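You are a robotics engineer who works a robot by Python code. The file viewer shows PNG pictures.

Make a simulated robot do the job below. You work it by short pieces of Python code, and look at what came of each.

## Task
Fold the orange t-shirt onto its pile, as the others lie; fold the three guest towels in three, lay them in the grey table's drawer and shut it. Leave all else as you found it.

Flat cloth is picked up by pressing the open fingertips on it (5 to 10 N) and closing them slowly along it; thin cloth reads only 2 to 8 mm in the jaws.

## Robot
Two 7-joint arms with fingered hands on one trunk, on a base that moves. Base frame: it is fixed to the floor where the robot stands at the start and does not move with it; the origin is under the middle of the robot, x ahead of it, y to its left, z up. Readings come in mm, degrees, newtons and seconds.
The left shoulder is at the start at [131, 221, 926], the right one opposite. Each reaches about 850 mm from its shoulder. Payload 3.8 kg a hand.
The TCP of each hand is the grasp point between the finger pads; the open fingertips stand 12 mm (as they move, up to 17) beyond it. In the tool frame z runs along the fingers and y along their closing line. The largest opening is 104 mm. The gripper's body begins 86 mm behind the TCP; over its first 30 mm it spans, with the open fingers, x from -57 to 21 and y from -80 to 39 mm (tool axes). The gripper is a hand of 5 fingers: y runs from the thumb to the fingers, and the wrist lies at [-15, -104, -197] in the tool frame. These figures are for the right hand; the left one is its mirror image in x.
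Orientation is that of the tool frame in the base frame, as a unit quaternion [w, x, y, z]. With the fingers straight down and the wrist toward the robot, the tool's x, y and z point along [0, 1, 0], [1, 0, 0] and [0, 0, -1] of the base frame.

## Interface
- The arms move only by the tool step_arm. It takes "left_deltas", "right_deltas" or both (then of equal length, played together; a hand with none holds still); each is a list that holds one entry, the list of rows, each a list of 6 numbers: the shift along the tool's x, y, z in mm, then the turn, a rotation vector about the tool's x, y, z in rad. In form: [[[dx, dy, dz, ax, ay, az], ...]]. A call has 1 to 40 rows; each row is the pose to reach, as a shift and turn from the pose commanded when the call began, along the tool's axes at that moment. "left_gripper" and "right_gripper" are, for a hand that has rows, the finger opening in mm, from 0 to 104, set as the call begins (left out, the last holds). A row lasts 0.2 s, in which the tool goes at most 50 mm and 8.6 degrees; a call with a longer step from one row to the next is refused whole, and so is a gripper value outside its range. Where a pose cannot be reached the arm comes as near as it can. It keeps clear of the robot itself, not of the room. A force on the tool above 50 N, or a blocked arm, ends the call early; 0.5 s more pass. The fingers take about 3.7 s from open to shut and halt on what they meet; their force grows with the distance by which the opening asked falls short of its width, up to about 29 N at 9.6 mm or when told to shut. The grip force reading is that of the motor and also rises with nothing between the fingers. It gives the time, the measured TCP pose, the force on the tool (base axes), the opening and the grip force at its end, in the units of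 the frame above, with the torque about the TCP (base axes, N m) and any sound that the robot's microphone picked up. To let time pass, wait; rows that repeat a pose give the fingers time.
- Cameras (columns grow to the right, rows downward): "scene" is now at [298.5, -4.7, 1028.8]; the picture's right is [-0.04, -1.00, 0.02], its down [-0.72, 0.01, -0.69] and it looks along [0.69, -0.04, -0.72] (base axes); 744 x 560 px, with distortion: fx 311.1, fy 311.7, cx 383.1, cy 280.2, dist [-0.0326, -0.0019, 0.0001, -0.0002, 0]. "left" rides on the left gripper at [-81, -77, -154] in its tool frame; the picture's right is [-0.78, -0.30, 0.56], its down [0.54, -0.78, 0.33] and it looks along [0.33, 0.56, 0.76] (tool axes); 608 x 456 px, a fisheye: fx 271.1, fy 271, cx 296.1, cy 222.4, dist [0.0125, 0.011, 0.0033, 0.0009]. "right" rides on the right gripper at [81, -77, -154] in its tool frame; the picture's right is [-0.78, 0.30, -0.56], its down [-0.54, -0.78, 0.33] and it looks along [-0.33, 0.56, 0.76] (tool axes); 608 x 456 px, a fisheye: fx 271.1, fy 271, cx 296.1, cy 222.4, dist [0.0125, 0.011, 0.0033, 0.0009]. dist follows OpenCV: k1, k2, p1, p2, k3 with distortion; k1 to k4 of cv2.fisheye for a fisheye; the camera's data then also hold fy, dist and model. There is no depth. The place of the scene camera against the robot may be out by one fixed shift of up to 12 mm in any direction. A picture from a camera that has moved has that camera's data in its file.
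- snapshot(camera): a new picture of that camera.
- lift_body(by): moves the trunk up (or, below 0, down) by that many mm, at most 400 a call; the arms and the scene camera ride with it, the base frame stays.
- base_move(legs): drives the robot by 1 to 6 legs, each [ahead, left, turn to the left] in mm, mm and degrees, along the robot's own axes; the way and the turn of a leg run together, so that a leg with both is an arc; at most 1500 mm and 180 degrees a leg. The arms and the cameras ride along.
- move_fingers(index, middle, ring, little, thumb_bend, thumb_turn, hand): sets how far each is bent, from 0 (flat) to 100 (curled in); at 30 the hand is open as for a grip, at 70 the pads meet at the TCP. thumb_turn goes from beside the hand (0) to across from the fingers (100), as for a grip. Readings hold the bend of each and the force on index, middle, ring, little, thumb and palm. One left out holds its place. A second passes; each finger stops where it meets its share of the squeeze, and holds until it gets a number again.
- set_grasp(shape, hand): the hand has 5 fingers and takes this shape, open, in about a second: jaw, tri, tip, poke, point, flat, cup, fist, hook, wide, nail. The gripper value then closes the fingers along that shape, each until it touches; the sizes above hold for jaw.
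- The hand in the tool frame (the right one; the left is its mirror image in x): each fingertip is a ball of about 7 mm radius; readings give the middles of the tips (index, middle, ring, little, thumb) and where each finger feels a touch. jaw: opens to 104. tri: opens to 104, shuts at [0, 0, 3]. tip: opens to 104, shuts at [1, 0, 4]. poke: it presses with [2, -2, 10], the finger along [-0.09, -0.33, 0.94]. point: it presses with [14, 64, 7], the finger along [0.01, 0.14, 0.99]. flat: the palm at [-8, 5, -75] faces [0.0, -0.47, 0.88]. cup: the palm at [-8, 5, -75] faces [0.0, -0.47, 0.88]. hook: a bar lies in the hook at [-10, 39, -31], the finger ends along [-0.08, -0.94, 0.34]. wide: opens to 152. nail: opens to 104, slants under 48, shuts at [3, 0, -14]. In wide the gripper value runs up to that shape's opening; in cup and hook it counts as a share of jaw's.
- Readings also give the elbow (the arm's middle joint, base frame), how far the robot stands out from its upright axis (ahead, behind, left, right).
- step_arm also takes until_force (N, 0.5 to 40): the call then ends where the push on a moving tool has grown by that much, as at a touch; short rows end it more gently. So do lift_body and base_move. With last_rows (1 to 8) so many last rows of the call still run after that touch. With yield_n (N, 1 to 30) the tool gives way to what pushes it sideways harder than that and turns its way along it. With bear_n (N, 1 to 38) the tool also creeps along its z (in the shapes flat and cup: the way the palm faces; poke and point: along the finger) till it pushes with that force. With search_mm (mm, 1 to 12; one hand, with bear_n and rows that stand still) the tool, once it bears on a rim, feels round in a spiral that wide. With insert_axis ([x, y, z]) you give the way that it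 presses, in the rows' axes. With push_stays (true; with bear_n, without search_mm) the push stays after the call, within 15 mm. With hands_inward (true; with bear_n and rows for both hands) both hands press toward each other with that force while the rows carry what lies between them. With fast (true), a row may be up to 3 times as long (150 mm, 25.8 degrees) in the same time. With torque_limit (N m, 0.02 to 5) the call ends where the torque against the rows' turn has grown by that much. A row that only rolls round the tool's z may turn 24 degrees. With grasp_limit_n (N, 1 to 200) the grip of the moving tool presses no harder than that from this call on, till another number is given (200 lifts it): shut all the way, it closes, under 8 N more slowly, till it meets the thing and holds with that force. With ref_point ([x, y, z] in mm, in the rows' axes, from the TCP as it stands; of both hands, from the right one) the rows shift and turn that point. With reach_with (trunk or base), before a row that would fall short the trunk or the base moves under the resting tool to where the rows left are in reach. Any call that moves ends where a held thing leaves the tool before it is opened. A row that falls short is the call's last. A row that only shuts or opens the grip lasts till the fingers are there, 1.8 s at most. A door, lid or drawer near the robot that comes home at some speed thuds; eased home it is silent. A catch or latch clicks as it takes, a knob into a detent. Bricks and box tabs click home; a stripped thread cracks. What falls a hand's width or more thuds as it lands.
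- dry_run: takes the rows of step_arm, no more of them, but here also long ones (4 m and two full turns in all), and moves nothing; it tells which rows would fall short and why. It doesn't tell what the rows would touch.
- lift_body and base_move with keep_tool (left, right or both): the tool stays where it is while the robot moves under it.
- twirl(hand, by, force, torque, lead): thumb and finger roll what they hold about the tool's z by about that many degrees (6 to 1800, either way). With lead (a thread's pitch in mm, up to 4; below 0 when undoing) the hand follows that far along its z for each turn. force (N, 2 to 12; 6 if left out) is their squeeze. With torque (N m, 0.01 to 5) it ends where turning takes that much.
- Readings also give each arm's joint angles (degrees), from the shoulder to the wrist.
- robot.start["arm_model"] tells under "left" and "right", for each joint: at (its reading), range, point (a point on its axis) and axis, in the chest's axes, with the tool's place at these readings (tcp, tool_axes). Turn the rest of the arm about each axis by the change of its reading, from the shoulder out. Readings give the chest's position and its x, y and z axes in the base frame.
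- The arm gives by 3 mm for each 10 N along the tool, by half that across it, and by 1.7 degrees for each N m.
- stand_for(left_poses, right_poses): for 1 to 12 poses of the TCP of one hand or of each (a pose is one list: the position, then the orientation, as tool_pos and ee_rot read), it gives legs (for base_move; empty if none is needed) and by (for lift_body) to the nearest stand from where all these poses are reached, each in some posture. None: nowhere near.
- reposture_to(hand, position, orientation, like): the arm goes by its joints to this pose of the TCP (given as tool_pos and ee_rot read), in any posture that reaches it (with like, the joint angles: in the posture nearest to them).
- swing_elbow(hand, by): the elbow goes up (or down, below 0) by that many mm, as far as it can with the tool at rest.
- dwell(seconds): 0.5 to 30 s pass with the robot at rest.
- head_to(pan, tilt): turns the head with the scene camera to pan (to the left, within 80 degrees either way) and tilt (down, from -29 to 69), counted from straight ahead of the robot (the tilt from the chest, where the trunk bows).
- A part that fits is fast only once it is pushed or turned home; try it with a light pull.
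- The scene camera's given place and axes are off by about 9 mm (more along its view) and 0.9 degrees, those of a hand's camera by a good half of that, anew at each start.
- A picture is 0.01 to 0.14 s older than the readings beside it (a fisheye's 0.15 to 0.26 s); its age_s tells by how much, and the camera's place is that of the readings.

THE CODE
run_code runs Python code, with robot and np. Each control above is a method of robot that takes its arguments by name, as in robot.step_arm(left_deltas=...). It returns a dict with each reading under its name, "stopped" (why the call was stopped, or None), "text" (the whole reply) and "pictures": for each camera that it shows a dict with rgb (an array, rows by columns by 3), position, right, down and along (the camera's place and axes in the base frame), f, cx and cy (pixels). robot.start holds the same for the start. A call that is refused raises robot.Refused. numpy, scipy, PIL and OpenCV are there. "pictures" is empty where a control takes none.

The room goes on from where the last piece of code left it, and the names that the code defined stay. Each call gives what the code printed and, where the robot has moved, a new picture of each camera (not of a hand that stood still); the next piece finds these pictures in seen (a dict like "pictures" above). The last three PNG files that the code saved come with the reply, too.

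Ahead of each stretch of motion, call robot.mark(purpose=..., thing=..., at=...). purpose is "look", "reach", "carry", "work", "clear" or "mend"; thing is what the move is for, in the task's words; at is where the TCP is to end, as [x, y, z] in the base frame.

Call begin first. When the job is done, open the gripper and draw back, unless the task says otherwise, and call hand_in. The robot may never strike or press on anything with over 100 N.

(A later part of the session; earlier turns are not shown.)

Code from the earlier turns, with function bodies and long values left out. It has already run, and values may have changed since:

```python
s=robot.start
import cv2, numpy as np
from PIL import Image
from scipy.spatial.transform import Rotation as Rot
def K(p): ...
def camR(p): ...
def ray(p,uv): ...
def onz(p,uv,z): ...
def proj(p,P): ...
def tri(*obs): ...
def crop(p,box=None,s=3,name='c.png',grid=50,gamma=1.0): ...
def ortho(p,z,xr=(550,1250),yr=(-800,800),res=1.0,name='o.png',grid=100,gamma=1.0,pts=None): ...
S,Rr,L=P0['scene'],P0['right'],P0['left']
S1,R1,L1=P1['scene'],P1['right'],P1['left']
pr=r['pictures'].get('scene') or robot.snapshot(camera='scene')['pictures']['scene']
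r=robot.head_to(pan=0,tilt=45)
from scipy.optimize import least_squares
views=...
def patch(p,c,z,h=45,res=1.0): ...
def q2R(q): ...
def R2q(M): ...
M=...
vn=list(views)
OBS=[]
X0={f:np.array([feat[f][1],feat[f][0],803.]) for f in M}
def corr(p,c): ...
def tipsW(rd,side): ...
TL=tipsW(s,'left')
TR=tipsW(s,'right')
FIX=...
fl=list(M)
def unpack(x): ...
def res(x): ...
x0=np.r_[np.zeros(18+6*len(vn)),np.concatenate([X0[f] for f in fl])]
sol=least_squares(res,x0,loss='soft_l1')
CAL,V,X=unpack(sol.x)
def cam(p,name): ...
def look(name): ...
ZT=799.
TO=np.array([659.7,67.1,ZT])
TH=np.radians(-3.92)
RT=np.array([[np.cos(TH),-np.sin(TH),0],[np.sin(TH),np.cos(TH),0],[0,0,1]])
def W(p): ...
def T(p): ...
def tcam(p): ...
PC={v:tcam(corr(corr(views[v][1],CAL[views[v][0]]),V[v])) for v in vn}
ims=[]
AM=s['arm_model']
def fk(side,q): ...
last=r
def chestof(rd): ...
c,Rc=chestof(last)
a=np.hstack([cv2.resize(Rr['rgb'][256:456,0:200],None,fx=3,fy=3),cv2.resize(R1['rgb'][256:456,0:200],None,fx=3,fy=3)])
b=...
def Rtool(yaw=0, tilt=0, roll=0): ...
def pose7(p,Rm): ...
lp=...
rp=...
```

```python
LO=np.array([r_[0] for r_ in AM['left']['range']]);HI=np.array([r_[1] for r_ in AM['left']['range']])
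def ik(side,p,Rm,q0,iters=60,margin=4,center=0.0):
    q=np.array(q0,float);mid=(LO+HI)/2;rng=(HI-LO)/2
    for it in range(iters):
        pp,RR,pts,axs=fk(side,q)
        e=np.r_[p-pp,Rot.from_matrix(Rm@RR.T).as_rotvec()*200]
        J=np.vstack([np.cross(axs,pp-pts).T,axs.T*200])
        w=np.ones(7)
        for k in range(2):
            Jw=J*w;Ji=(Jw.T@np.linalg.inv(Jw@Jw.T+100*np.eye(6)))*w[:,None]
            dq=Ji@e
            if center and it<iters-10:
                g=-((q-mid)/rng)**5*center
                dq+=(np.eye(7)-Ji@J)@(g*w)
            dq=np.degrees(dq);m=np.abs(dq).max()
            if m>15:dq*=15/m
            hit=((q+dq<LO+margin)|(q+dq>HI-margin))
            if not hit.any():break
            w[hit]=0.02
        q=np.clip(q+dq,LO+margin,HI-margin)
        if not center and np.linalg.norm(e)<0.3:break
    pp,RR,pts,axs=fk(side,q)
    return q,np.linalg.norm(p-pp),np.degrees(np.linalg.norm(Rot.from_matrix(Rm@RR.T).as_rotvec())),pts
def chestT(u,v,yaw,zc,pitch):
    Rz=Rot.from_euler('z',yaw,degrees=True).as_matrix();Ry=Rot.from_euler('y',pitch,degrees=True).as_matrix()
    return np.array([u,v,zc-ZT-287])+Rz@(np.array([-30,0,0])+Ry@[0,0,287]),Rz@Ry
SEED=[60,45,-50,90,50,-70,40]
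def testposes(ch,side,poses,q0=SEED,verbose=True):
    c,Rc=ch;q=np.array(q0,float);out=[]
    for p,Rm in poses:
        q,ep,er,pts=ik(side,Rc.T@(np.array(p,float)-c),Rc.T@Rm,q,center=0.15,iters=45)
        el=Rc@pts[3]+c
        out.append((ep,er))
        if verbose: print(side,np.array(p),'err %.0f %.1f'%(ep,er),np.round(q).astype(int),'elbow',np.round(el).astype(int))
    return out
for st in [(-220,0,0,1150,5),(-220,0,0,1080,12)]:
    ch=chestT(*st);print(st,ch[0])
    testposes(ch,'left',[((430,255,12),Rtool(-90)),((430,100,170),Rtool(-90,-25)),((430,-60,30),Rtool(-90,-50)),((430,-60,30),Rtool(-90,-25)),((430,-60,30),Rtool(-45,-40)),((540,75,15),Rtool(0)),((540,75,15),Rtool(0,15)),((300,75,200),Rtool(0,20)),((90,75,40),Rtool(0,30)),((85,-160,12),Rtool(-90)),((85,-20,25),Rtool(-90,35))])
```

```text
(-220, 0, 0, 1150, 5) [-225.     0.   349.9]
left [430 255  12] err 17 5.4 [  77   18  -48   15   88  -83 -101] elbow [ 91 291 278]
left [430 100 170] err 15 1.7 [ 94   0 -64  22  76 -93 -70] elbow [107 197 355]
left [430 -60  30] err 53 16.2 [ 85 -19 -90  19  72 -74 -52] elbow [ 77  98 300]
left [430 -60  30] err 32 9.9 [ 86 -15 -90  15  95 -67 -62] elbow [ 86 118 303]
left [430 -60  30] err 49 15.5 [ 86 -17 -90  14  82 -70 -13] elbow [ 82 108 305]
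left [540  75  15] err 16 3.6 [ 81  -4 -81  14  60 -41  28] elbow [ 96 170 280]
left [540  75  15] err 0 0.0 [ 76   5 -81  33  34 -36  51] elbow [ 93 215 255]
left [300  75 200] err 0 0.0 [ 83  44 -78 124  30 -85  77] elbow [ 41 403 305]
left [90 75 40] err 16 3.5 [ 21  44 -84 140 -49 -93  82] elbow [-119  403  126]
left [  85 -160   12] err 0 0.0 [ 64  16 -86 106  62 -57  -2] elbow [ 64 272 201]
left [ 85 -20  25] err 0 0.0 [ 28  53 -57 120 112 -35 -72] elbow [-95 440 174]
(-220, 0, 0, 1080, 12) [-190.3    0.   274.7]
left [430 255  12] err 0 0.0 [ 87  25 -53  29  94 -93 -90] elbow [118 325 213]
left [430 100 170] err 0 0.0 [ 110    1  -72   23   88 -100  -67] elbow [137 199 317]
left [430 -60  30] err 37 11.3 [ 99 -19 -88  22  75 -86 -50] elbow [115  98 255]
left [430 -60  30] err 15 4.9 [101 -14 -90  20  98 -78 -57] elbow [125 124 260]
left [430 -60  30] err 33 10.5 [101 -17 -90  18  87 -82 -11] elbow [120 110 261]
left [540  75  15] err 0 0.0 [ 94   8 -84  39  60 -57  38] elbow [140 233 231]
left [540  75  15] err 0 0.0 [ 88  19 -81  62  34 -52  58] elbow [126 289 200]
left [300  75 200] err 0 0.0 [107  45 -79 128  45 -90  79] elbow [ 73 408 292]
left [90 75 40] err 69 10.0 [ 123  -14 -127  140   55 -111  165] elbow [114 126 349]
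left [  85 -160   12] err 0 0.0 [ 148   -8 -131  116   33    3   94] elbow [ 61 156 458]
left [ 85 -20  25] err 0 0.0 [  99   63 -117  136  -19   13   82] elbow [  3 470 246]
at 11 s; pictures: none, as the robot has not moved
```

```python
def Ru(a): return Rot.from_euler('x',a,degrees=True).as_matrix()
def Rv(a): return Rot.from_euler('y',a,degrees=True).as_matrix()
def Rz(a): return Rot.from_euler('z',a,degrees=True).as_matrix()
Rf=Rv(-25)@Rtool(-90)
print(Rf[:,2], (Ru(40)@Rf)[:,2])
for st in [(-200,0,0,1120,5),(-200,0,0,1080,10),(-200,0,0,1180,0)]:
    ch=chestT(*st);print(st,ch[0])
    testposes(ch,'left',[((440,255,12),Rf),((440,100,170),Ru(20)@Rf),((440,-50,30),Ru(40)@Rf),((440,-90,50),Ru(40)@Rf),((540,75,15),Rtool(0)),((300,75,200),Rtool(0,20)),((100,75,40),Rtool(0,30)),((100,75,40),Rtool(-20,10)),((85,-160,12),Rtool(-90)),((85,-20,25),Rtool(-90,35))])
np.set_printoptions(precision=2)
print(Rf, Ru(40)@Rf)
np.set_printoptions(precision=1)
```

```text
[ 0.4  0.  -0.9] [ 0.4  0.6 -0.7]
(-200, 0, 0, 1120, 5) [-205.     0.   319.9]
left [440 255  12] err 0 0.0 [ 60  40 -47  60  94 -66 -96] elbow [ 42 391 198]
left [440 100 170] err 0 0.0 [ 88  25 -67  68  78 -79 -62] elbow [110 319 295]
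left [440 -50  30] err 3 0.9 [ 87 -16 -90  26  70 -69 -61] elbow [104 111 277]
left [440 -90  50] err 12 3.5 [ 89 -19 -90  25  71 -68 -58] elbow [ 99  98 287]
left [540  75  15] err 1 0.2 [ 84  -6 -77  11  59 -47  24] elbow [117 159 267]
left [300  75 200] err 0 0.0 [ 93  45 -82 127  37 -87  80] elbow [ 60 409 312]
left [100  75  40] err 39 4.8 [ 111  -11 -142  140   37 -111  167] elbow [113 148 372]
left [100  75  40] err 61 9.7 [  95   46 -113  140   32  -75   89] elbow [ 56 413 306]
left [  85 -160   12] err 0 0.0 [  87   15 -101  112   70  -44   12] elbow [120 268 269]
left [ 85 -20  25] err 0 0.0 [  93   56 -126  127   15   15   44] elbow [ 17 450 294]
(-200, 0, 0, 1080, 10) [-180.2    0.   276.6]
left [440 255  12] err 0 0.0 [ 65  46 -46  73  95 -68 -88] elbow [ 48 418 163]
left [440 100 170] err 0 0.0 [ 98  28 -68  74  82 -82 -57] elbow [130 333 273]
left [440 -50  30] err 0 0.0 [ 94  -9 -84  43  65 -78 -53] elbow [142 148 243]
left [440 -90  50] err 3 1.0 [ 99 -18 -90  31  74 -76 -55] elbow [128 104 264]
left [540  75  15] err 0 0.0 [ 90  11 -80  46  54 -59  41] elbow [147 249 224]
left [300  75 200] err 0 0.0 [108  46 -82 130  46 -90  82] elbow [ 80 411 303]
left [100  75  40] err 67 9.8 [ 121  -15 -128  140   55 -111  166] elbow [124 123 350]
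left [100  75  40] err 74 15.7 [ 113   40 -108  140   55  -80   90] elbow [ 96 388 316]
left [  85 -160   12] err 0 0.0 [ 95  15 -97 118  71 -49  18] elbow [147 269 241]
left [ 85 -20  25] err 0 0.0 [ 55  66 -75 137 113 -23 -59] elbow [-33 476 172]
(-200, 0, 0, 1180, 0) [-230.    0.  381.]
left [440 255  12] err 0 0.0 [  58   28  -45   38   93  -65 -110] elbow [ 47 340 255]
left [440 100 170] err 0 0.0 [ 77  20 -65  60  73 -73 -68] elbow [ 88 297 329]
left [440 -50  30] err 18 5.0 [ 75 -17 -90  20  66 -58 -63] elbow [ 71 106 311]
left [440 -90  50] err 27 7.3 [ 77 -19 -90  21  67 -58 -61] elbow [ 69  98 320]
left [540  75  15] err 25 5.2 [ 72  -5 -77  13  54 -36  29] elbow [ 86 169 299]
left [300  75 200] err 0 0.0 [ 75  44 -80 122  25 -82  79] elbow [ 34 403 326]
left [100  75  40] err 0 0.0 [ 18  48 -84 138 -45 -88  87] elbow [-121  417  174]
left [100  75  40] err 20 1.8 [ 26  56 -71 140   1 -70  65] elbow [-98 447 217]
left [  85 -160   12] err 0 0.0 [ 53  15 -84 102  58 -56  -7] elbow [ 42 269 208]
left [ 85 -20  25] err 0 0.0 [ 17  49 -54 114 111 -38 -77] elbow [-111  425  185]
[[ 0.91  0.    0.42]
 [ 0.   -1.    0.  ]
 [ 0.42  0.   -0.91]] [[ 0.91  0.    0.42]
 [-0.27 -0.77  0.58]
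 [ 0.32 -0.64 -0.69]]
at 11 s; pictures: none, as the robot has not moved
```

```python
robot.mark(purpose="reach", thing="orange t-shirt", at=[589,101,1016])
last=robot.lift_body(by=-260)
def show(rd,sides=('left','right')):
    print('t',rd['clock'],'stopped',rd['stopped'],'base',rd['robot x, y, heading'],'trunk',rd['trunk travel left (down, up)'],'chest',T(rd['chest position']),'pitch %.1f'%np.degrees(np.arcsin(-rd['chest axes'][0][2])),'out',rd['stands out'])
    for sd in sides:
        print(' ',sd,T(rd[sd+'_tool_pos']),'F',np.array(rd[sd+'_wrist_force'])@RT,'w',rd[sd+'_gripper_width'],'g',rd[sd+'_grip_force'],'ff',rd[sd+'_finger forces'],'q',np.round(rd[sd+'_joint angles']).astype(int),'elb',np.round(T(rd[sd+'_elbow'])).astype(int))
show(last)
```

```text
t 15.2 stopped None base [1.0, 2.7, -0.1] trunk [-162.0, 295.0] chest [-618.9 -109.8  285.7] pitch 13.0 out [660.0, 320.0, 370.0, 560.0]
  left [-74.2  29.3 220.1] F [-0.3  0.2  0. ] w 103.7 g 0.1 ff [0.0, 0.0, 0.1, 0.1, 0.1, 0.0] q [  78   18  -33  100   31 -113   38] elb [-335  206  178]
  right [-213.3 -426.9  180.2] F [-0.1  0.1  0. ] w 103.7 g 0.0 ff [0.0, 0.1, 0.0, 0.0, 0.0, 0.0] q [ 55 117 -30 134  96 -55  34] elb [-608 -597  383]
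at 15 s; pictures: scene, right, left
```

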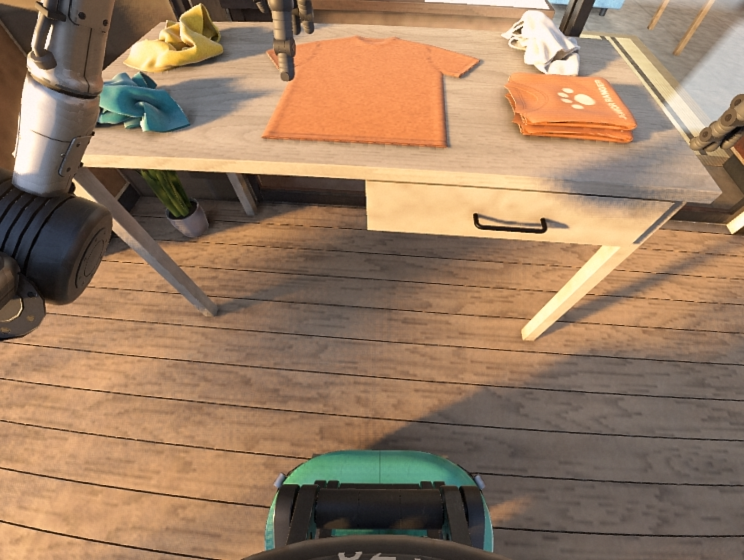

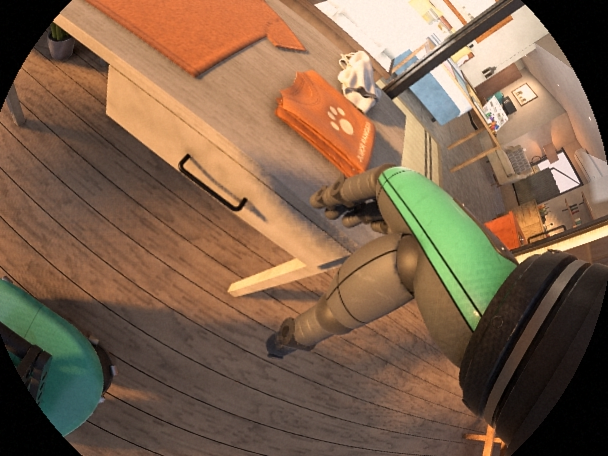

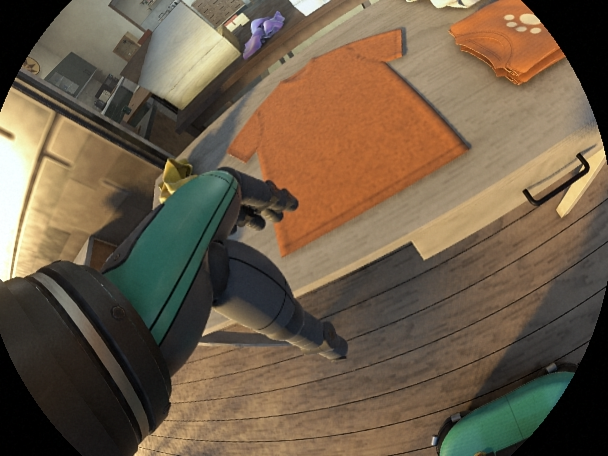

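```python
def baseT(rd):
    x,y,h=rd['robot x, y, heading'];p=T([x,y,ZT]);return np.array([p[0],p[1],h-np.degrees(TH)])
def leg_to(rd,u,v,h):
    b=baseT(rd);d=np.array([u-b[0],v-b[1],0.]);dh=h-b[2]
    l=Rz(-(b[2]+dh/2))@d
    a=np.radians(dh)
    if abs(a)>1e-3: l=l*(a/2)/np.sin(a/2)
    return [float(l[0]),float(l[1]),float(dh)]
leg=leg_to(last,-210,0,0);print(leg)
robot.mark(purpose="reach", thing="orange t-shirt", at=[1040,140,1019])
last=robot.base_move(legs=[leg]);show(last);print(baseT(last))
```

```text
[446.23527168301507, 94.48028601747522, -3.8200000000000003]
t 19.4 stopped None base [445.3, 79.0, -4.0] trunk [-162.0, 295.0] chest [-180.2   -2.1  285.4] pitch 13.0 out [660.0, 370.0, 370.0, 560.0]
  left [373.9  97.5 219.1] F [-0.2  0.1 -0.1] w 103.7 g 0.1 ff [0.0, 0.0, 0.0, 0.1, 0.1, 0.0] q [  78   18  -33  100   31 -112   38] elb [127 292 178]
  right [ 201.9 -347.5  178.9] F [-0.1 -0.   0.1] w 103.7 g 0.0 ff [0.0, 0.0, 0.0, 0.0, 0.1, 0.0] q [ 55 117 -30 134  95 -55  34] elb [-204 -489  383]
[-214.7   -2.8   -0.1]
at 19 s; pictures: scene, right, left
```

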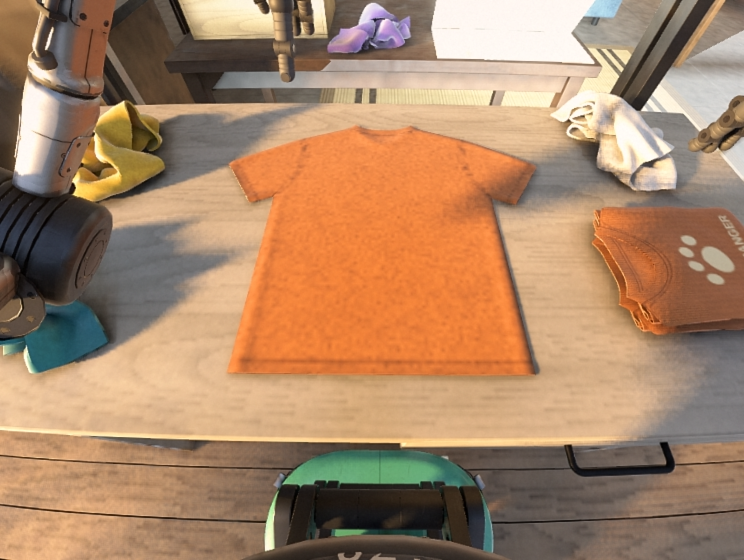

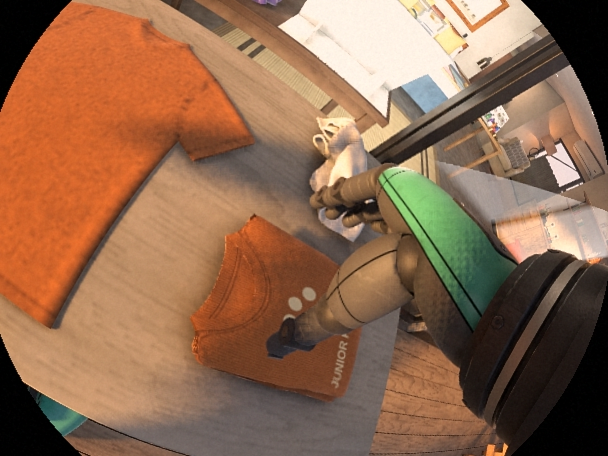

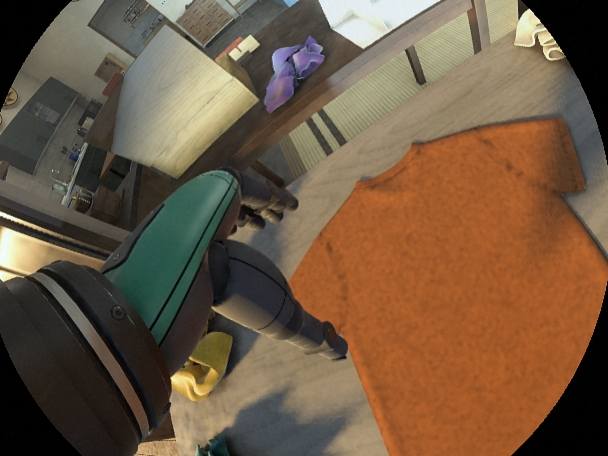

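```python
def tc(name,src=None): return tcam(cam((src or seen)[name],name))
def snap(name): return tcam(look(name))
S3,L3,R3=tc('scene'),tc('left'),tc('right')
pts=[T(X[f]) for f in X]
ortho(S3,4,xr=(-60,700),yr=(-700,700),res=1,name='a.png',pts=pts)
ortho(R3,4,xr=(-60,700),yr=(-700,700),res=1,name='b.png',pts=pts)
crop(S3,(540,80,744,350),5,'c.png')
```

```text
at 19 s; pictures: a.png, b.png, c.png
```

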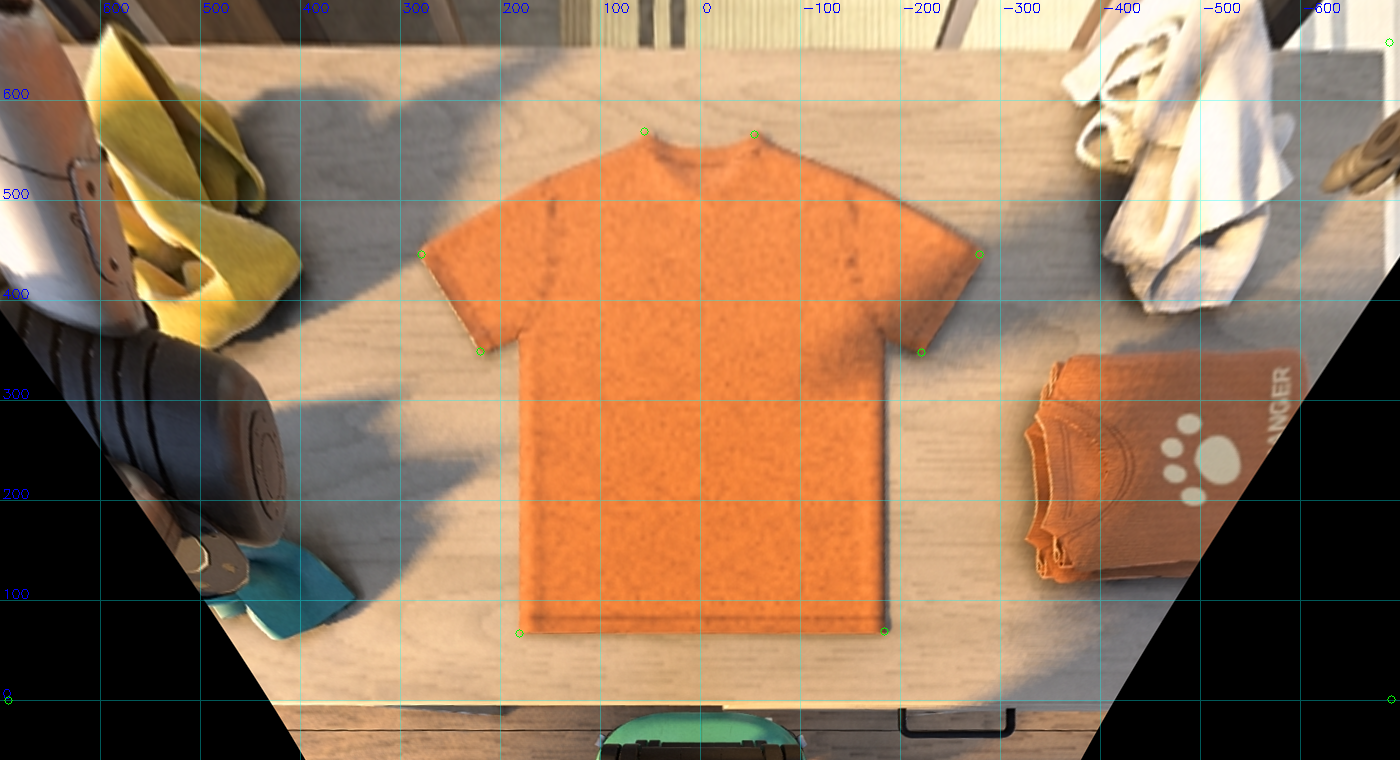

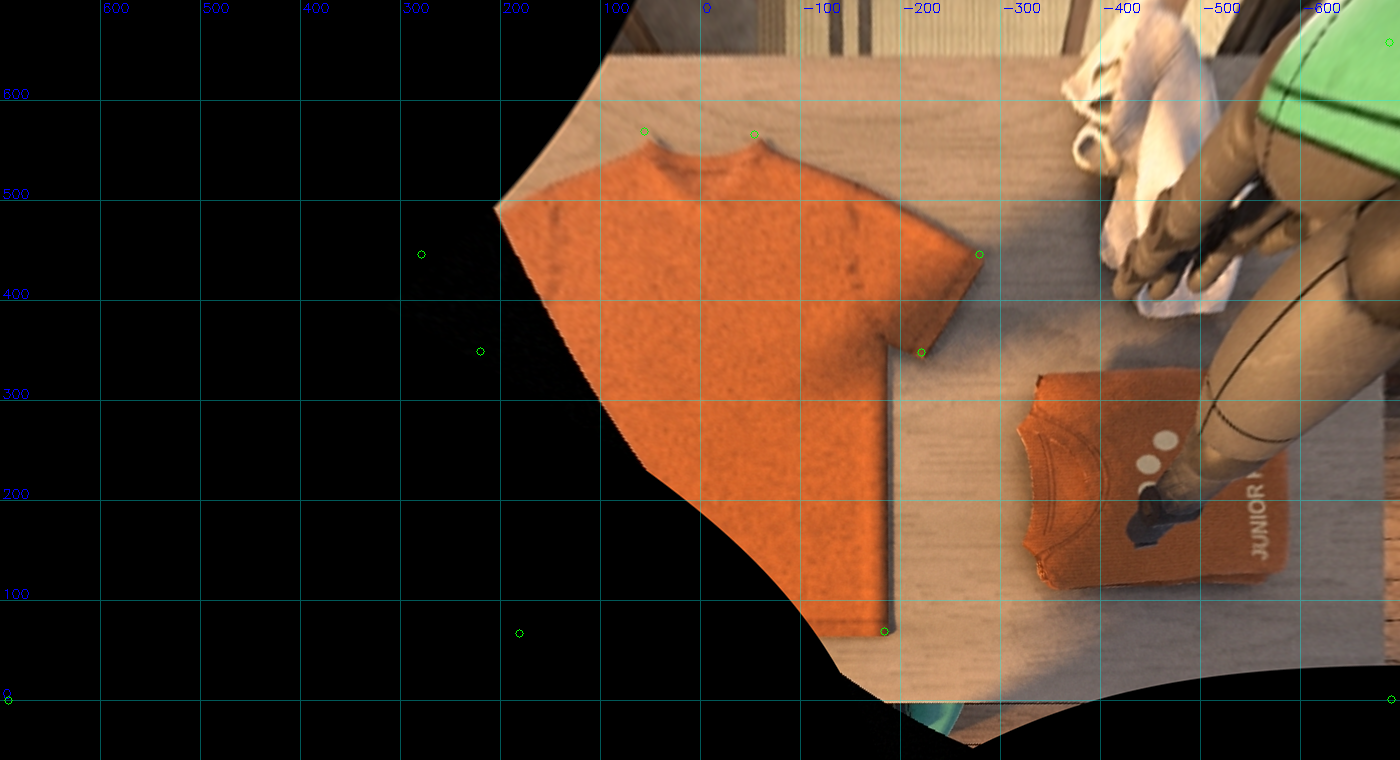

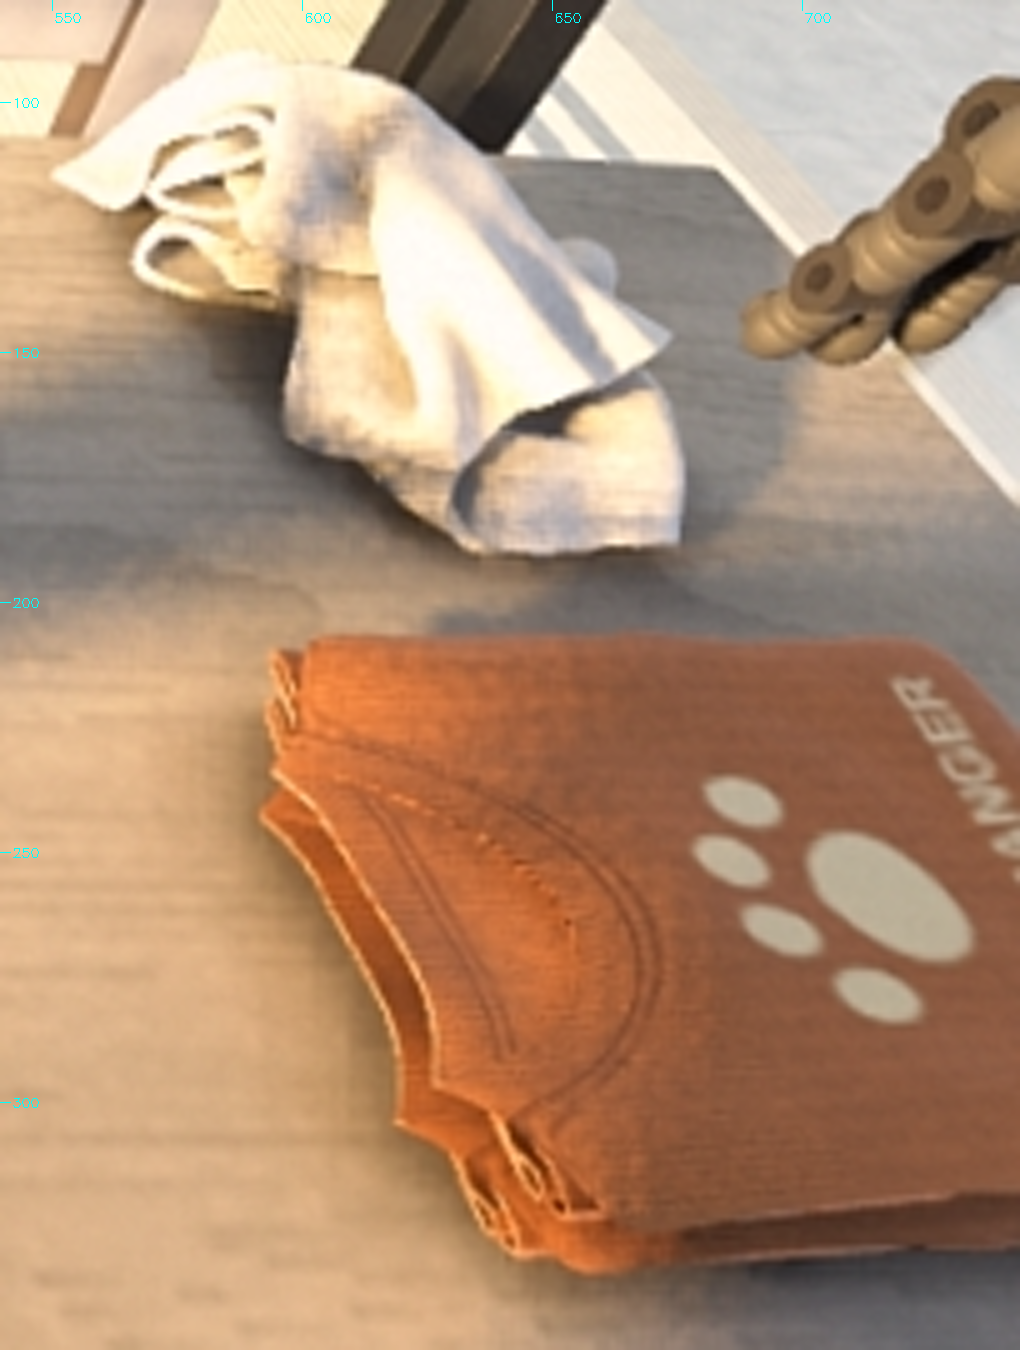

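```python
from scipy.interpolate import CubicSpline, PchipInterpolator
from scipy.spatial.transform import RotationSpline, Slerp
def cur(side,rd=None):
    rd=rd or last
    return T(rd[side+'_tool_pos']),RT.T@q2R(rd[side+'_ee_rot'])
def angd(A,B): return np.degrees(np.linalg.norm(Rot.from_matrix(A.T@B).as_rotvec()))
def curve(wps,knots=None):
    P=np.array([w[0] for w in wps],float);Rs=[w[1] for w in wps]
    if knots is None:
        d=[max(np.linalg.norm(P[i+1]-P[i]),angd(Rs[i],Rs[i+1])*4,1e-3) for i in range(len(P)-1)]
        knots=np.r_[0,np.cumsum(d)]
    knots=np.array(knots,float);knots=knots/knots[-1]
    fp=PchipInterpolator(knots,P,axis=0) if len(P)>2 else (lambda t:P[0]+np.outer(t,P[1]-P[0]))
    rr=Rot.from_matrix(np.array(Rs))
    fr=Slerp(knots,rr)
    return lambda t:(np.array(fp(np.atleast_1d(t))),fr(np.atleast_1d(t)).as_matrix())
def ease(n,a=0.25,b=0.25):
    t=(np.arange(n)+.5)/n
    v=np.minimum(1,np.minimum(t/a if a else 1+0*t,(1-t)/b if b else 1+0*t))*0.88+0.12
    c=np.cumsum(v);return np.clip(c/c[-1],0,1)
def plan(paths,speed=180,rate=35,knots=None,start=None,a=.25,b=.25,nmin=2):
    cv={}
    for sd,w in paths.items():
        st=(start or {}).get(sd) or cur(sd)
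        cv[sd]=curve([st]+list(w),knots)
    for n in range(nmin,200):
        t=np.r_[0,ease(n,a,b)];ok=True;out={}
        for sd,f in cv.items():
            P,Rs=f(t)
            if np.linalg.norm(np.diff(P,axis=0),axis=1).max()>speed*.2 or max(angd(Rs[i],Rs[i+1]) for i in range(n))>rate*.2: ok=False;break
            out[sd]=list(zip(P[1:],Rs[1:]))
        if ok: return out
def torows(side,poses,ref=None):
    p0,R0=ref or cur(side)
    return [[float(x) for x in np.r_[R0.T@(np.array(p)-p0),Rot.from_matrix(R0.T@Rm).as_rotvec()]] for p,Rm in poses]
HANDPTS=np.array([[6,30,10],[-11,30,12],[0,-30,10],[-43,30,-10],[21,-80,-86],[-57,-80,-86],[21,39,-86],[-57,39,-86],[21,-85,-116],[-57,-85,-116],[0,-68,-50],[-50,65,-50],[20,65,-50],[105,-100,-150],[105,-55,-150],[81,-77,-125],[-15,-155,-197],[-65,-104,-197],[35,-104,-197],[-15,-140,-160]],float)
def handpts(side,p,Rm):
    h=HANDPTS*([-1,1,1] if side=='left' else [1,1,1]);return h@Rm.T+p
def check(pl,rd=None,ikk=True):
    rd=rd or last
    c,Rc=chestof(rd);c=T(c);Rc=RT.T@Rc
    for sd,ps in pl.items():
        zb=min(handpts(sd,p,Rm)[4:,2].min() for p,Rm in ps)
        msg='%s rows %d body zmin %.0f'%(sd,len(ps),zb)
        if ikk:
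            q=np.array(rd[sd+'_joint angles']);we=0;ez=1e9
            for p,Rm in ps:
                q,ep,er,pts=ik(sd,Rc.T@(p-c),Rc.T@Rm,q,iters=25,margin=1)
                we=max(we,ep);ez=min(ez,(Rc@pts[3]+c)[2])
            msg+=' ikerr %.0f elbow zmin %.0f qend %s'%(we,ez,np.round(q).astype(int))
        print(msg)
def dry(pl):
    n=len(next(iter(pl.values())));k=int(np.ceil(n/40))
    kw={sd+'_deltas':[torows(sd,ps[::-1][::k][::-1])] for sd,ps in pl.items()}
    print(robot.dry_run(**kw)['text'])
def run(pl,grip=None,ref=None,quiet=False,**kw):
    global last
    n=len(next(iter(pl.values())))
    k=int(np.ceil(n/40));m=int(np.ceil(n/k))
    refs={sd:(ref or {}).get(sd) or cur(sd) for sd in pl}
    for i in range(0,n,m):
        a={sd+'_deltas':[torows(sd,ps[i:i+m],refs[sd])] for sd,ps in pl.items()}
        if grip and i==0:
            for sd,g in grip.items(): a[sd+'_gripper']=g
        last=robot.step_arm(**a,**kw)
        if last['stopped']: break
        refs={sd:ps[min(i+m,n)-1] for sd,ps in pl.items()}
    if not quiet:
        show(last,tuple(pl))
        for sd,ps in pl.items():
            p,Rm=cur(sd);print('  ',sd,'off',p-ps[-1][0],'ang %.1f'%angd(Rm,ps[-1][1]))
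    extra=[l for l in last['text'].split('\n') if l.split(':')[0] not in s and l.strip()]
    if extra: print(extra)
    return last
def mark(purpose,thing,p): robot.mark(purpose=purpose,thing=thing,at=[float(round(x)) for x in W(p)])
def tips(side,rd=None):
    rd=rd or last;p,Rm=cur(side,rd);return np.array(rd[side+'_fingertips'])@Rm.T+p
RfL=Rv(-20)@Rtool(-90)
pl=plan({'left':[((425,215,110),Rv(-14)@Rtool(-65)),((440,241,38),RfL)],
         'right':[((135,-80,150),Rtool(50)),((88,125,85),Rtool(85)),((84,152,38),Rtool(90))]},speed=220,rate=38)
check(pl);dry(pl)
```

```text
left rows 18 body zmin 78 ikerr 0 elbow zmin 137 qend [ 64  33 -24  69  76 -86 -84]
right rows 18 body zmin 88 ikerr 10 elbow zmin 119 qend [ 68  13 -72 119  60 -76   5]
right hand would fall short: row 6, 7, 8, 9, 10, 11, 12, 13, 14 (row 6: joint 4 at its end (1 is at the shoulder); short by 39.0 mm and 7.0 degrees; another posture of the arm reaches the last pose; with reach_with the robot looks for a place from which the rows are in reach)
left fingertips at the last pose, as now bent (base frame): [[1107.0, 220.0, 832.0], [1123.0, 218.0, 837.0], [1138.0, 216.0, 846.0], [1145.0, 218.0, 869.0], [1120.0, 336.0, 835.0]]
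right fingertips at the last pose, as now bent (base frame): [[753.0, 272.0, 834.0], [770.0, 271.0, 833.0], [787.0, 270.0, 837.0], [801.0, 267.0, 856.0], [751.0, 154.0, 835.0]]
at 19 s; pictures: scene
```

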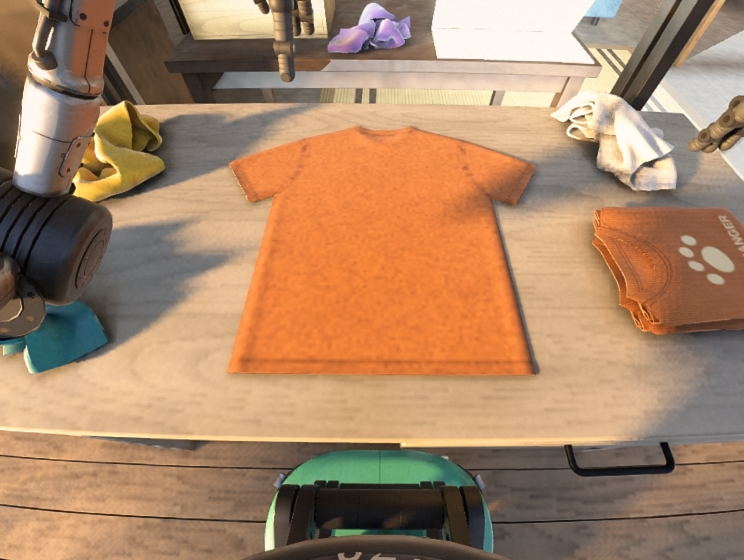

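```python
pl=plan({'left':[((425,215,110),Rv(-14)@Rtool(-65)),((440,241,38),RfL)],
         'right':[((195,-130,125),Rtool(42)),((130,70,75),Rtool(80)),((84,152,38),Rtool(90))]},speed=220,rate=38)
check(pl);dry(pl)
st={sd:ps[-1] for sd,ps in pl.items()}
fold=plan({'left':[((440,180,95),Ru(10)@RfL),((440,90,115),Ru(22)@RfL),((440,-30,35),Ru(40)@RfL)],
          'right':[((84,120,35),Ru(10)@Rtool(90)),((84,90,42),Ru(22)@Rtool(90)),((84,55,30),Ru(35)@Rtool(90))]},start=st,knots=[0,1,2,3.2])
both={sd:pl[sd]+fold[sd] for sd in pl}
check(both);dry(both)
```

```text
left rows 18 body zmin 78 ikerr 0 elbow zmin 137 qend [ 64  33 -24  69  76 -86 -84]
right rows 18 body zmin 88 ikerr 0 elbow zmin 99 qend [ 63  11 -68 119  57 -80   3]
every row is in reach
left fingertips at the last pose, as now bent (base frame): [[1107.0, 220.0, 832.0], [1123.0, 218.0, 837.0], [1138.0, 216.0, 846.0], [1145.0, 218.0, 869.0], [1120.0, 336.0, 835.0]]
right fingertips at the last pose, as now bent (base frame): [[753.0, 272.0, 834.0], [770.0, 271.0, 833.0], [787.0, 270.0, 837.0], [801.0, 267.0, 856.0], [751.0, 154.0, 835.0]]
left rows 33 body zmin 24 ikerr 0 elbow zmin 137 qend [ 88 -11 -60  40  44 -87 -59]
right rows 33 body zmin 32 ikerr 0 elbow zmin 76 qend [ 34  50 -52 135  87 -37 -41]
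every row is in reach
left fingertips at the last pose, as now bent (base frame): [[1090.0, -34.0, 793.0], [1106.0, -39.0, 796.0], [1120.0, -47.0, 803.0], [1126.0, -60.0, 822.0], [1101.0, 53.0, 870.0]]
right fingertips at the last pose, as now bent (base frame): [[745.0, 166.0, 860.0], [762.0, 166.0, 860.0], [779.0, 163.0, 863.0], [793.0, 149.0, 878.0], [745.0, 70.0, 794.0]]
at 19 s; pictures: scene
```

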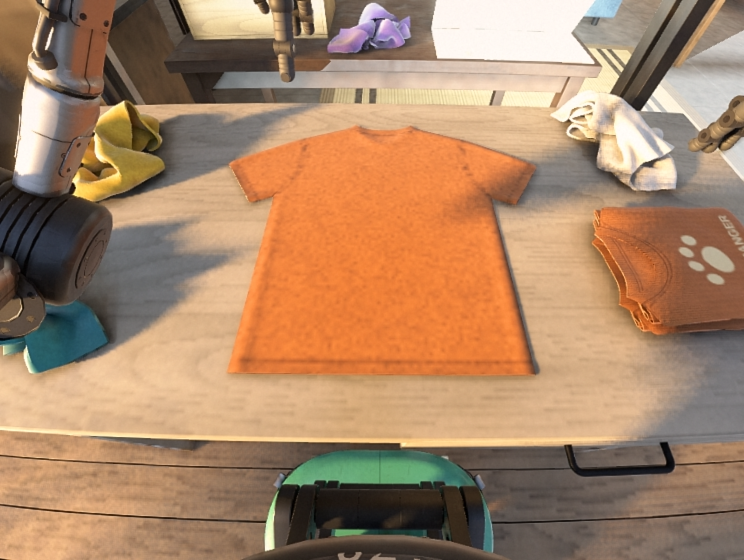

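```python
mark("reach","orange t-shirt, left sleeve and hem corner",(440,241,38))
run({sd:ps[:12] for sd,ps in pl.items()},grip={'left':44,'right':36})
```

```text
t 22.4 stopped None base [445.4, 79.0, -4.0] trunk [-162.0, 295.0] chest [-179.3   -2.4  285. ] pitch 13.1 out [700.0, 370.0, 450.0, 420.0]
  left [425.2 213.9 110.8] F [-0.1  0.1  0. ] w 43.7 g 0.0 ff [0.0, 0.0, 0.1, 0.0, 0.1, 0.0] q [ 62  34 -20  86  69 -84 -46] elb [ 65 375 135]
  right [151.5  22.6  89.6] F [ 0.  -0.4  0. ] w 35.1 g 0.1 ff [0.0, 0.1, 0.0, 0.1, 0.0, 0.0] q [ 64  32 -52 132  65 -85  11] elb [  70 -361  126]
   left off [ 0.6 -0.3 -0.7] ang 0.3
   right off [0.5 0.6 0.2] ang 0.3
["left joints allow a turn about the tool's z of: [120.0, -170.0]", "right joints allow a turn about the tool's z of: [140.0, -190.0]"]
at 22 s; pictures: scene, right, left
```

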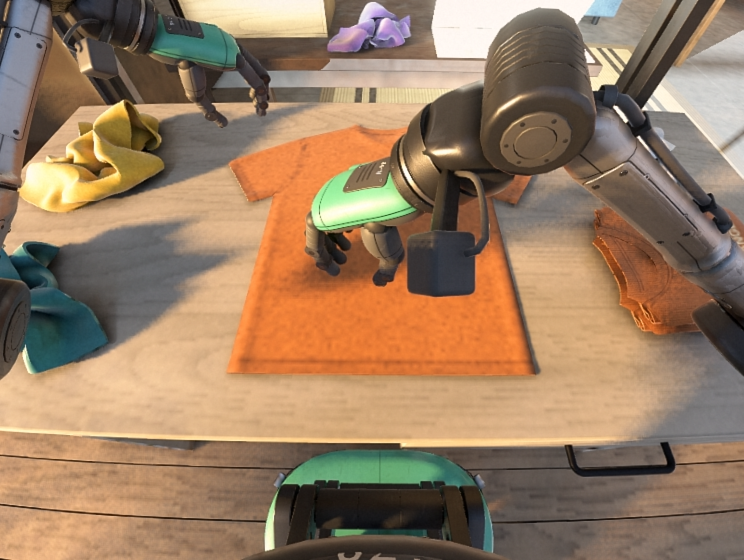

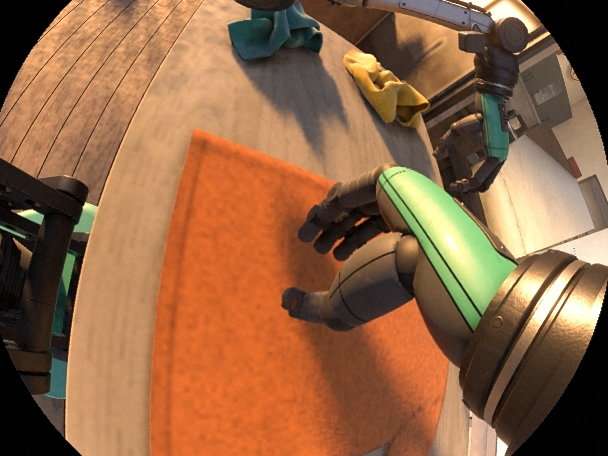

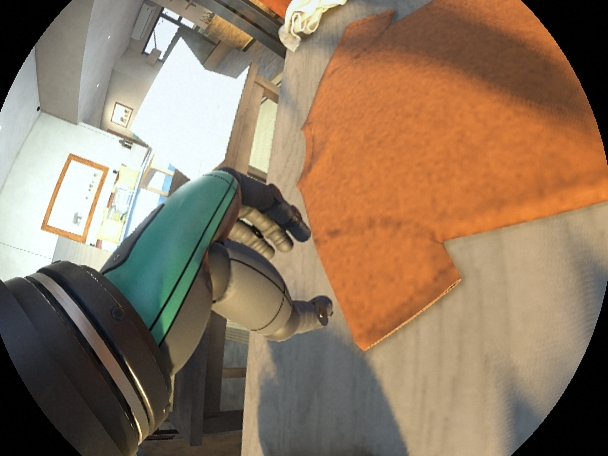

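```python
L4,R4,S4=tc('left'),tc('right'),tc('scene')
mark("reach","orange t-shirt, left sleeve and hem corner",cur('right')[0])
last=robot.swing_elbow(hand='right',by=110)
last=robot.swing_elbow(hand='left',by=80);show(last)
print(last['left_fingertips'],last['right_fingertips'])
print('sleeve tip',onz(L4,(365,351),2),'sl bottom',onz(L4,(461,281),2),'pit',onz(L4,(444,241),2),'hem',onz(R4,(194,129),2),onz(S4,(228,373),2))
print(tri((L4,(365,351)),(S4,(229,163.5))),tri((R4,(194,129)),(S4,(228,373))))
```

```text
t 25.1 stopped None base [445.4, 79.0, -4.0] trunk [-162.0, 295.0] chest [-178.9   -1.8  285.5] pitch 13.1 out [700.0, 370.0, 510.0, 460.0]
  left [425.4 214.1 110.7] F [-0.2  0.3 -0.1] w 43.9 g 0.0 ff [0.0, 0.0, 0.0, 0.1, 0.1, 0.0] q [ 79  52 -53  86  91 -65 -43] elb [ 51 433 212]
  right [152.2  22.7  89.2] F [-0.   0.1  0. ] w 35.1 g 0.0 ff [0.0, 0.1, 0.1, 0.0, 0.1, 0.0] q [ 91  43 -77 132  75 -64  19] elb [  87 -403  235]
[[-6.0, 28.6, 4.2], [11.8, 28.7, 3.9], [26.7, 30.6, 0.4], [42.7, 31.9, -11.6], [0.0, -29.9, 3.5]] [[5.9, 25.3, 4.3], [-11.6, 24.5, 3.1], [-27.1, 26.0, -0.1], [-43.1, 27.7, -11.6], [0.1, -25.6, 3.9]]
sleeve tip [[447.9 279.8   2. ]] sl bottom [[349.3 217.5   2. ]] pit [[362.1 179.6   2. ]] hem [[ 64.7 178.6   2. ]] [[ 67.2 179.5   2. ]]
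(array([447.1, 279.9,   2.6]), [0.4, 0.4]) (array([ 65.6, 177.8,   4. ]), [1.2, 1.2])
at 25 s; pictures: scene
```

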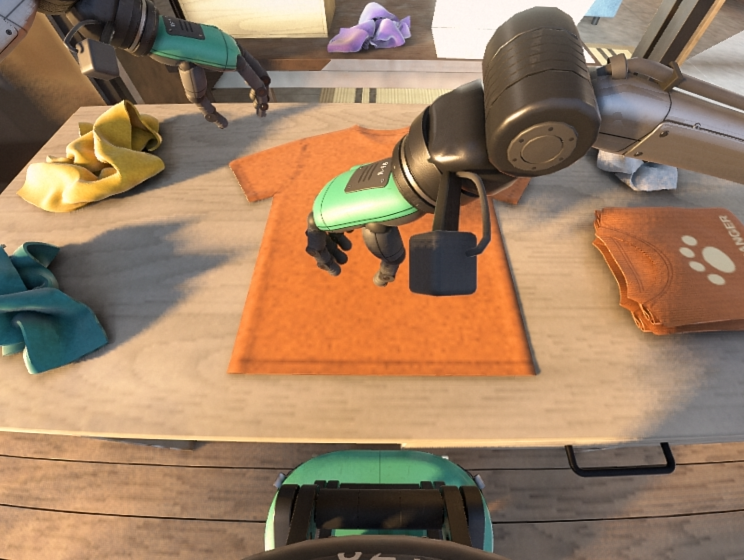

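```python
RfL=Rv(-20)@Rtool(-90,2.5)
pl=plan({'left':[((441,236,55),Rv(-19)@Rtool(-86,2)),((443,239,18),RfL)],
         'right':[((95,130,52),Rtool(86)),((84,148,17),Rtool(90))]},speed=170,rate=35,a=.15,b=.45)
check(pl)
mark("reach","orange t-shirt, left sleeve and hem corner",(443,239,13))
run(pl)
def still(sides,n): return {sd+'_deltas':[[[0.]*6]*n] for sd in sides}
last=robot.step_arm(**still(('left','right'),5),bear_n=7);show(last)
print(tips('left'),tips('right'))
print(last['text'])
```

```text
left rows 8 body zmin 61 ikerr 0 elbow zmin 183 qend [ 74  44 -52  66 101 -70 -88]
right rows 8 body zmin 67 ikerr 0 elbow zmin 195 qend [ 86  17 -88 120  67 -59  13]
t 27.1 stopped None base [445.4, 79.0, -4.0] trunk [-162.0, 295.0] chest [-179.3   -1.9  285.7] pitch 13.0 out [700.0, 370.0, 480.0, 340.0]
  left [442.7 238.9  18.6] F [-0.4 -0.   0.3] w 43.9 g 0.0 ff [0.0, 0.0, 0.1, 0.0, 0.0, 0.1] q [ 74  44 -53  66 101 -71 -88] elb [ 68 404 184]
  right [ 83.6 147.5  17.2] F [ 0.  -0.1  0. ] w 35.1 g 0.1 ff [0.0, 0.0, 0.0, 0.1, 0.0, 0.1] q [ 86  18 -88 120  67 -59  13] elb [ 134 -284  195]
   left off [-0.3 -0.1  0.6] ang 0.3
   right off [-0.4 -0.5  0.2] ang 0.3
["left joints allow a turn about the tool's z of: [90.0, -190.0]", "right joints allow a turn about the tool's z of: [90.0, -150.0]"]
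t 28.4 stopped None base [445.4, 79.0, -4.0] trunk [-162.0, 295.0] chest [-180.8   -2.2  285.9] pitch 12.9 out [700.0, 370.0, 480.0, 340.0]
  left [443.2 238.7  17.5] F [-2.8  0.1  7.7] w 43.3 g 0.0 ff [0.0, 0.0, 0.0, 0.0, 2.2, 0.1] q [ 74  44 -53  65 101 -71 -88] elb [ 68 403 183]
  right [ 82.9 147.5  13.8] F [ 1.  -0.6  7.7] w 35.7 g 0.1 ff [0.0, 0.0, 0.0, 0.1, 0.0, 0.0] q [ 86  17 -89 120  66 -58  13] elb [ 133 -283  193]
[[438.5 209.9  12.7]
 [455.2 209.8  19.1]
 [468.  208.   27.5]
 [478.9 207.3  44.3]
 [444.9 268.4  13. ]] [[ 76.9 172.8   9.5]
 [ 94.4 172.1  10.7]
 [109.9 173.6  14. ]
 [125.8 175.4  25.6]
 [ 84.5 121.3  10.4]]
clock: 28.4
left_tool_pos: [1118.2, 274.9, 816.5]
left_ee_rot: [0.028, 0.984, -0.038, 0.172]
left_wrist_force: [-2.8, 0.3, 7.7]
left_mean force: [-1.84, 0.26, 5.13]
left_moment: [0.15, -0.04, 0.1]
left_gripper_width: 43.3
left_grip_force: 0.0
left_shape: jaw
left_bend: [53.0, 53.0, 53.0, 53.0, 54.0, 100.0]
left_finger forces: [0.0, 0.0, 0.0, 0.0, 2.2, 0.1]
left_fingertips: [[-6.0, 28.6, 4.2], [11.8, 28.7, 3.9], [26.7, 30.6, 0.4], [42.7, 31.9, -11.6], [0.0, -29.9, 3.5]]
left_touch: [-, -, -, -, [-3.2, -33.7, 12.0]]
left_joint angles: [74.2, 43.8, -52.6, 65.3, 100.8, -70.7, -88.2]
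left_elbow: [755.1, 464.9, 982.0]
right_tool_pos: [752.5, 208.6, 812.8]
right_ee_rot: [0.002, 0.032, 0.999, 0.0]
right_wrist_force: [1.0, -0.7, 7.7]
right_mean force: [0.59, -0.37, 5.26]
right_moment: [-0.14, -0.02, 0.0]
right_gripper_width: 35.7
right_grip_force: 0.1
right_shape: jaw
right_bend: [56.0, 56.0, 56.0, 56.0, 57.0, 100.0]
right_finger forces: [0.0, 0.0, 0.0, 0.1, 0.0, 0.0]
right_fingertips: [[5.9, 25.3, 4.3], [-11.6, 24.5, 3.1], [-27.1, 26.0, -0.1], [-43.1, 27.7, -11.6], [-1.5, -26.2, 3.4]]
right_joint angles: [85.8, 17.4, -88.7, 119.5, 66.1, -58.4, 12.7]
right_elbow: [772.9, -224.0, 992.0]
left joints allow a turn about the tool's z of: [90.0, -190.0]
right joints allow a turn about the tool's z of: [140.0, -150.0]
trunk travel left (down, up): [-162.0, 295.0]
robot x, y, heading: [445.4, 79.0, -4.0]
stands out: [700.0, 370.0, 480.0, 340.0]
chest position: [479.2, 77.3, 1084.9]
chest axes: [[0.9722, -0.0694, -0.2238], [0.0713, 0.9975, 0.0005], [0.2232, -0.0165, 0.9746]]
head pan, tilt: [0.1, 45.1]
at 29 s; pictures: scene, right, left
```

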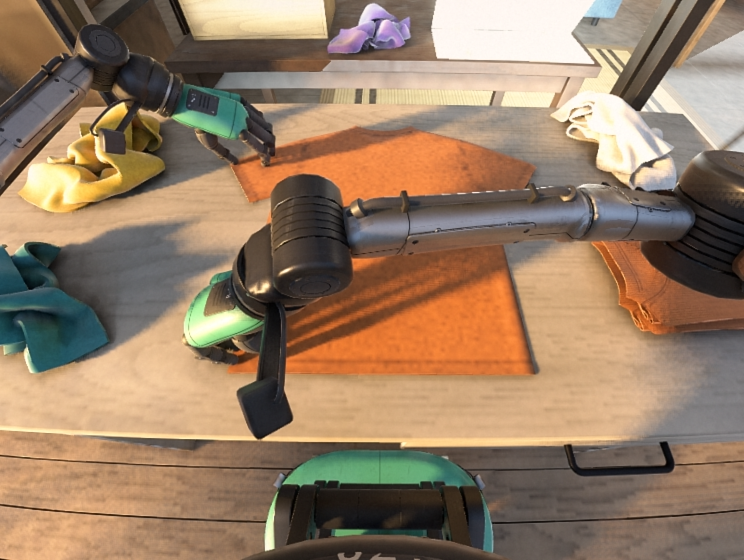

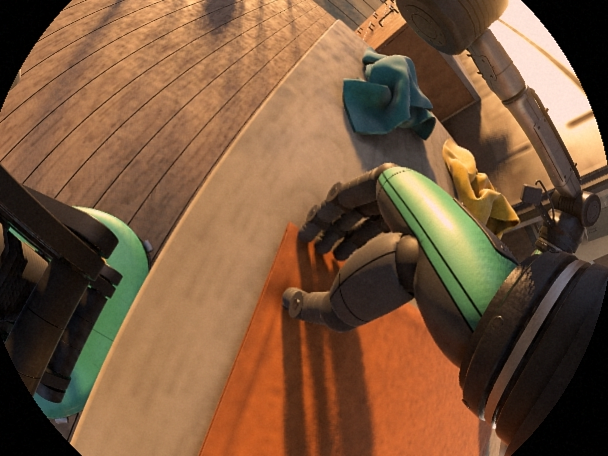

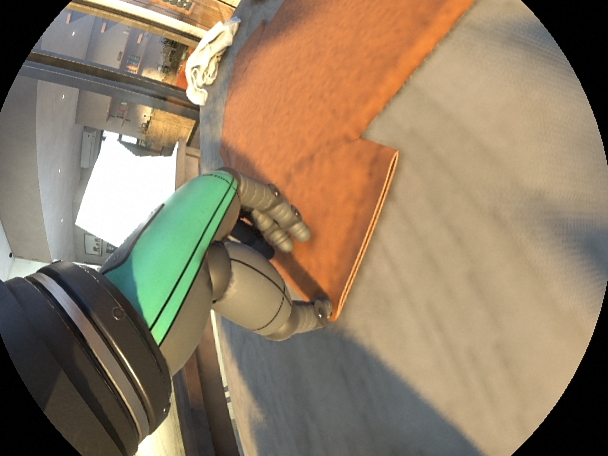

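```python
def zoom2(name='a.png',box=(220,160,400,370),sc=4):
    a=[cv2.resize(np.ascontiguousarray(seen[k]['rgb'][box[1]:box[3],box[0]:box[2]]),None,fx=sc,fy=sc,interpolation=cv2.INTER_CUBIC) for k in('left','right')]
    Image.fromarray(np.hstack(a)).save(name)
zoom2()
crop(seen['scene'],(170,80,330,220),6,'b.png')
```

```text
at 29 s; pictures: a.png, b.png
```

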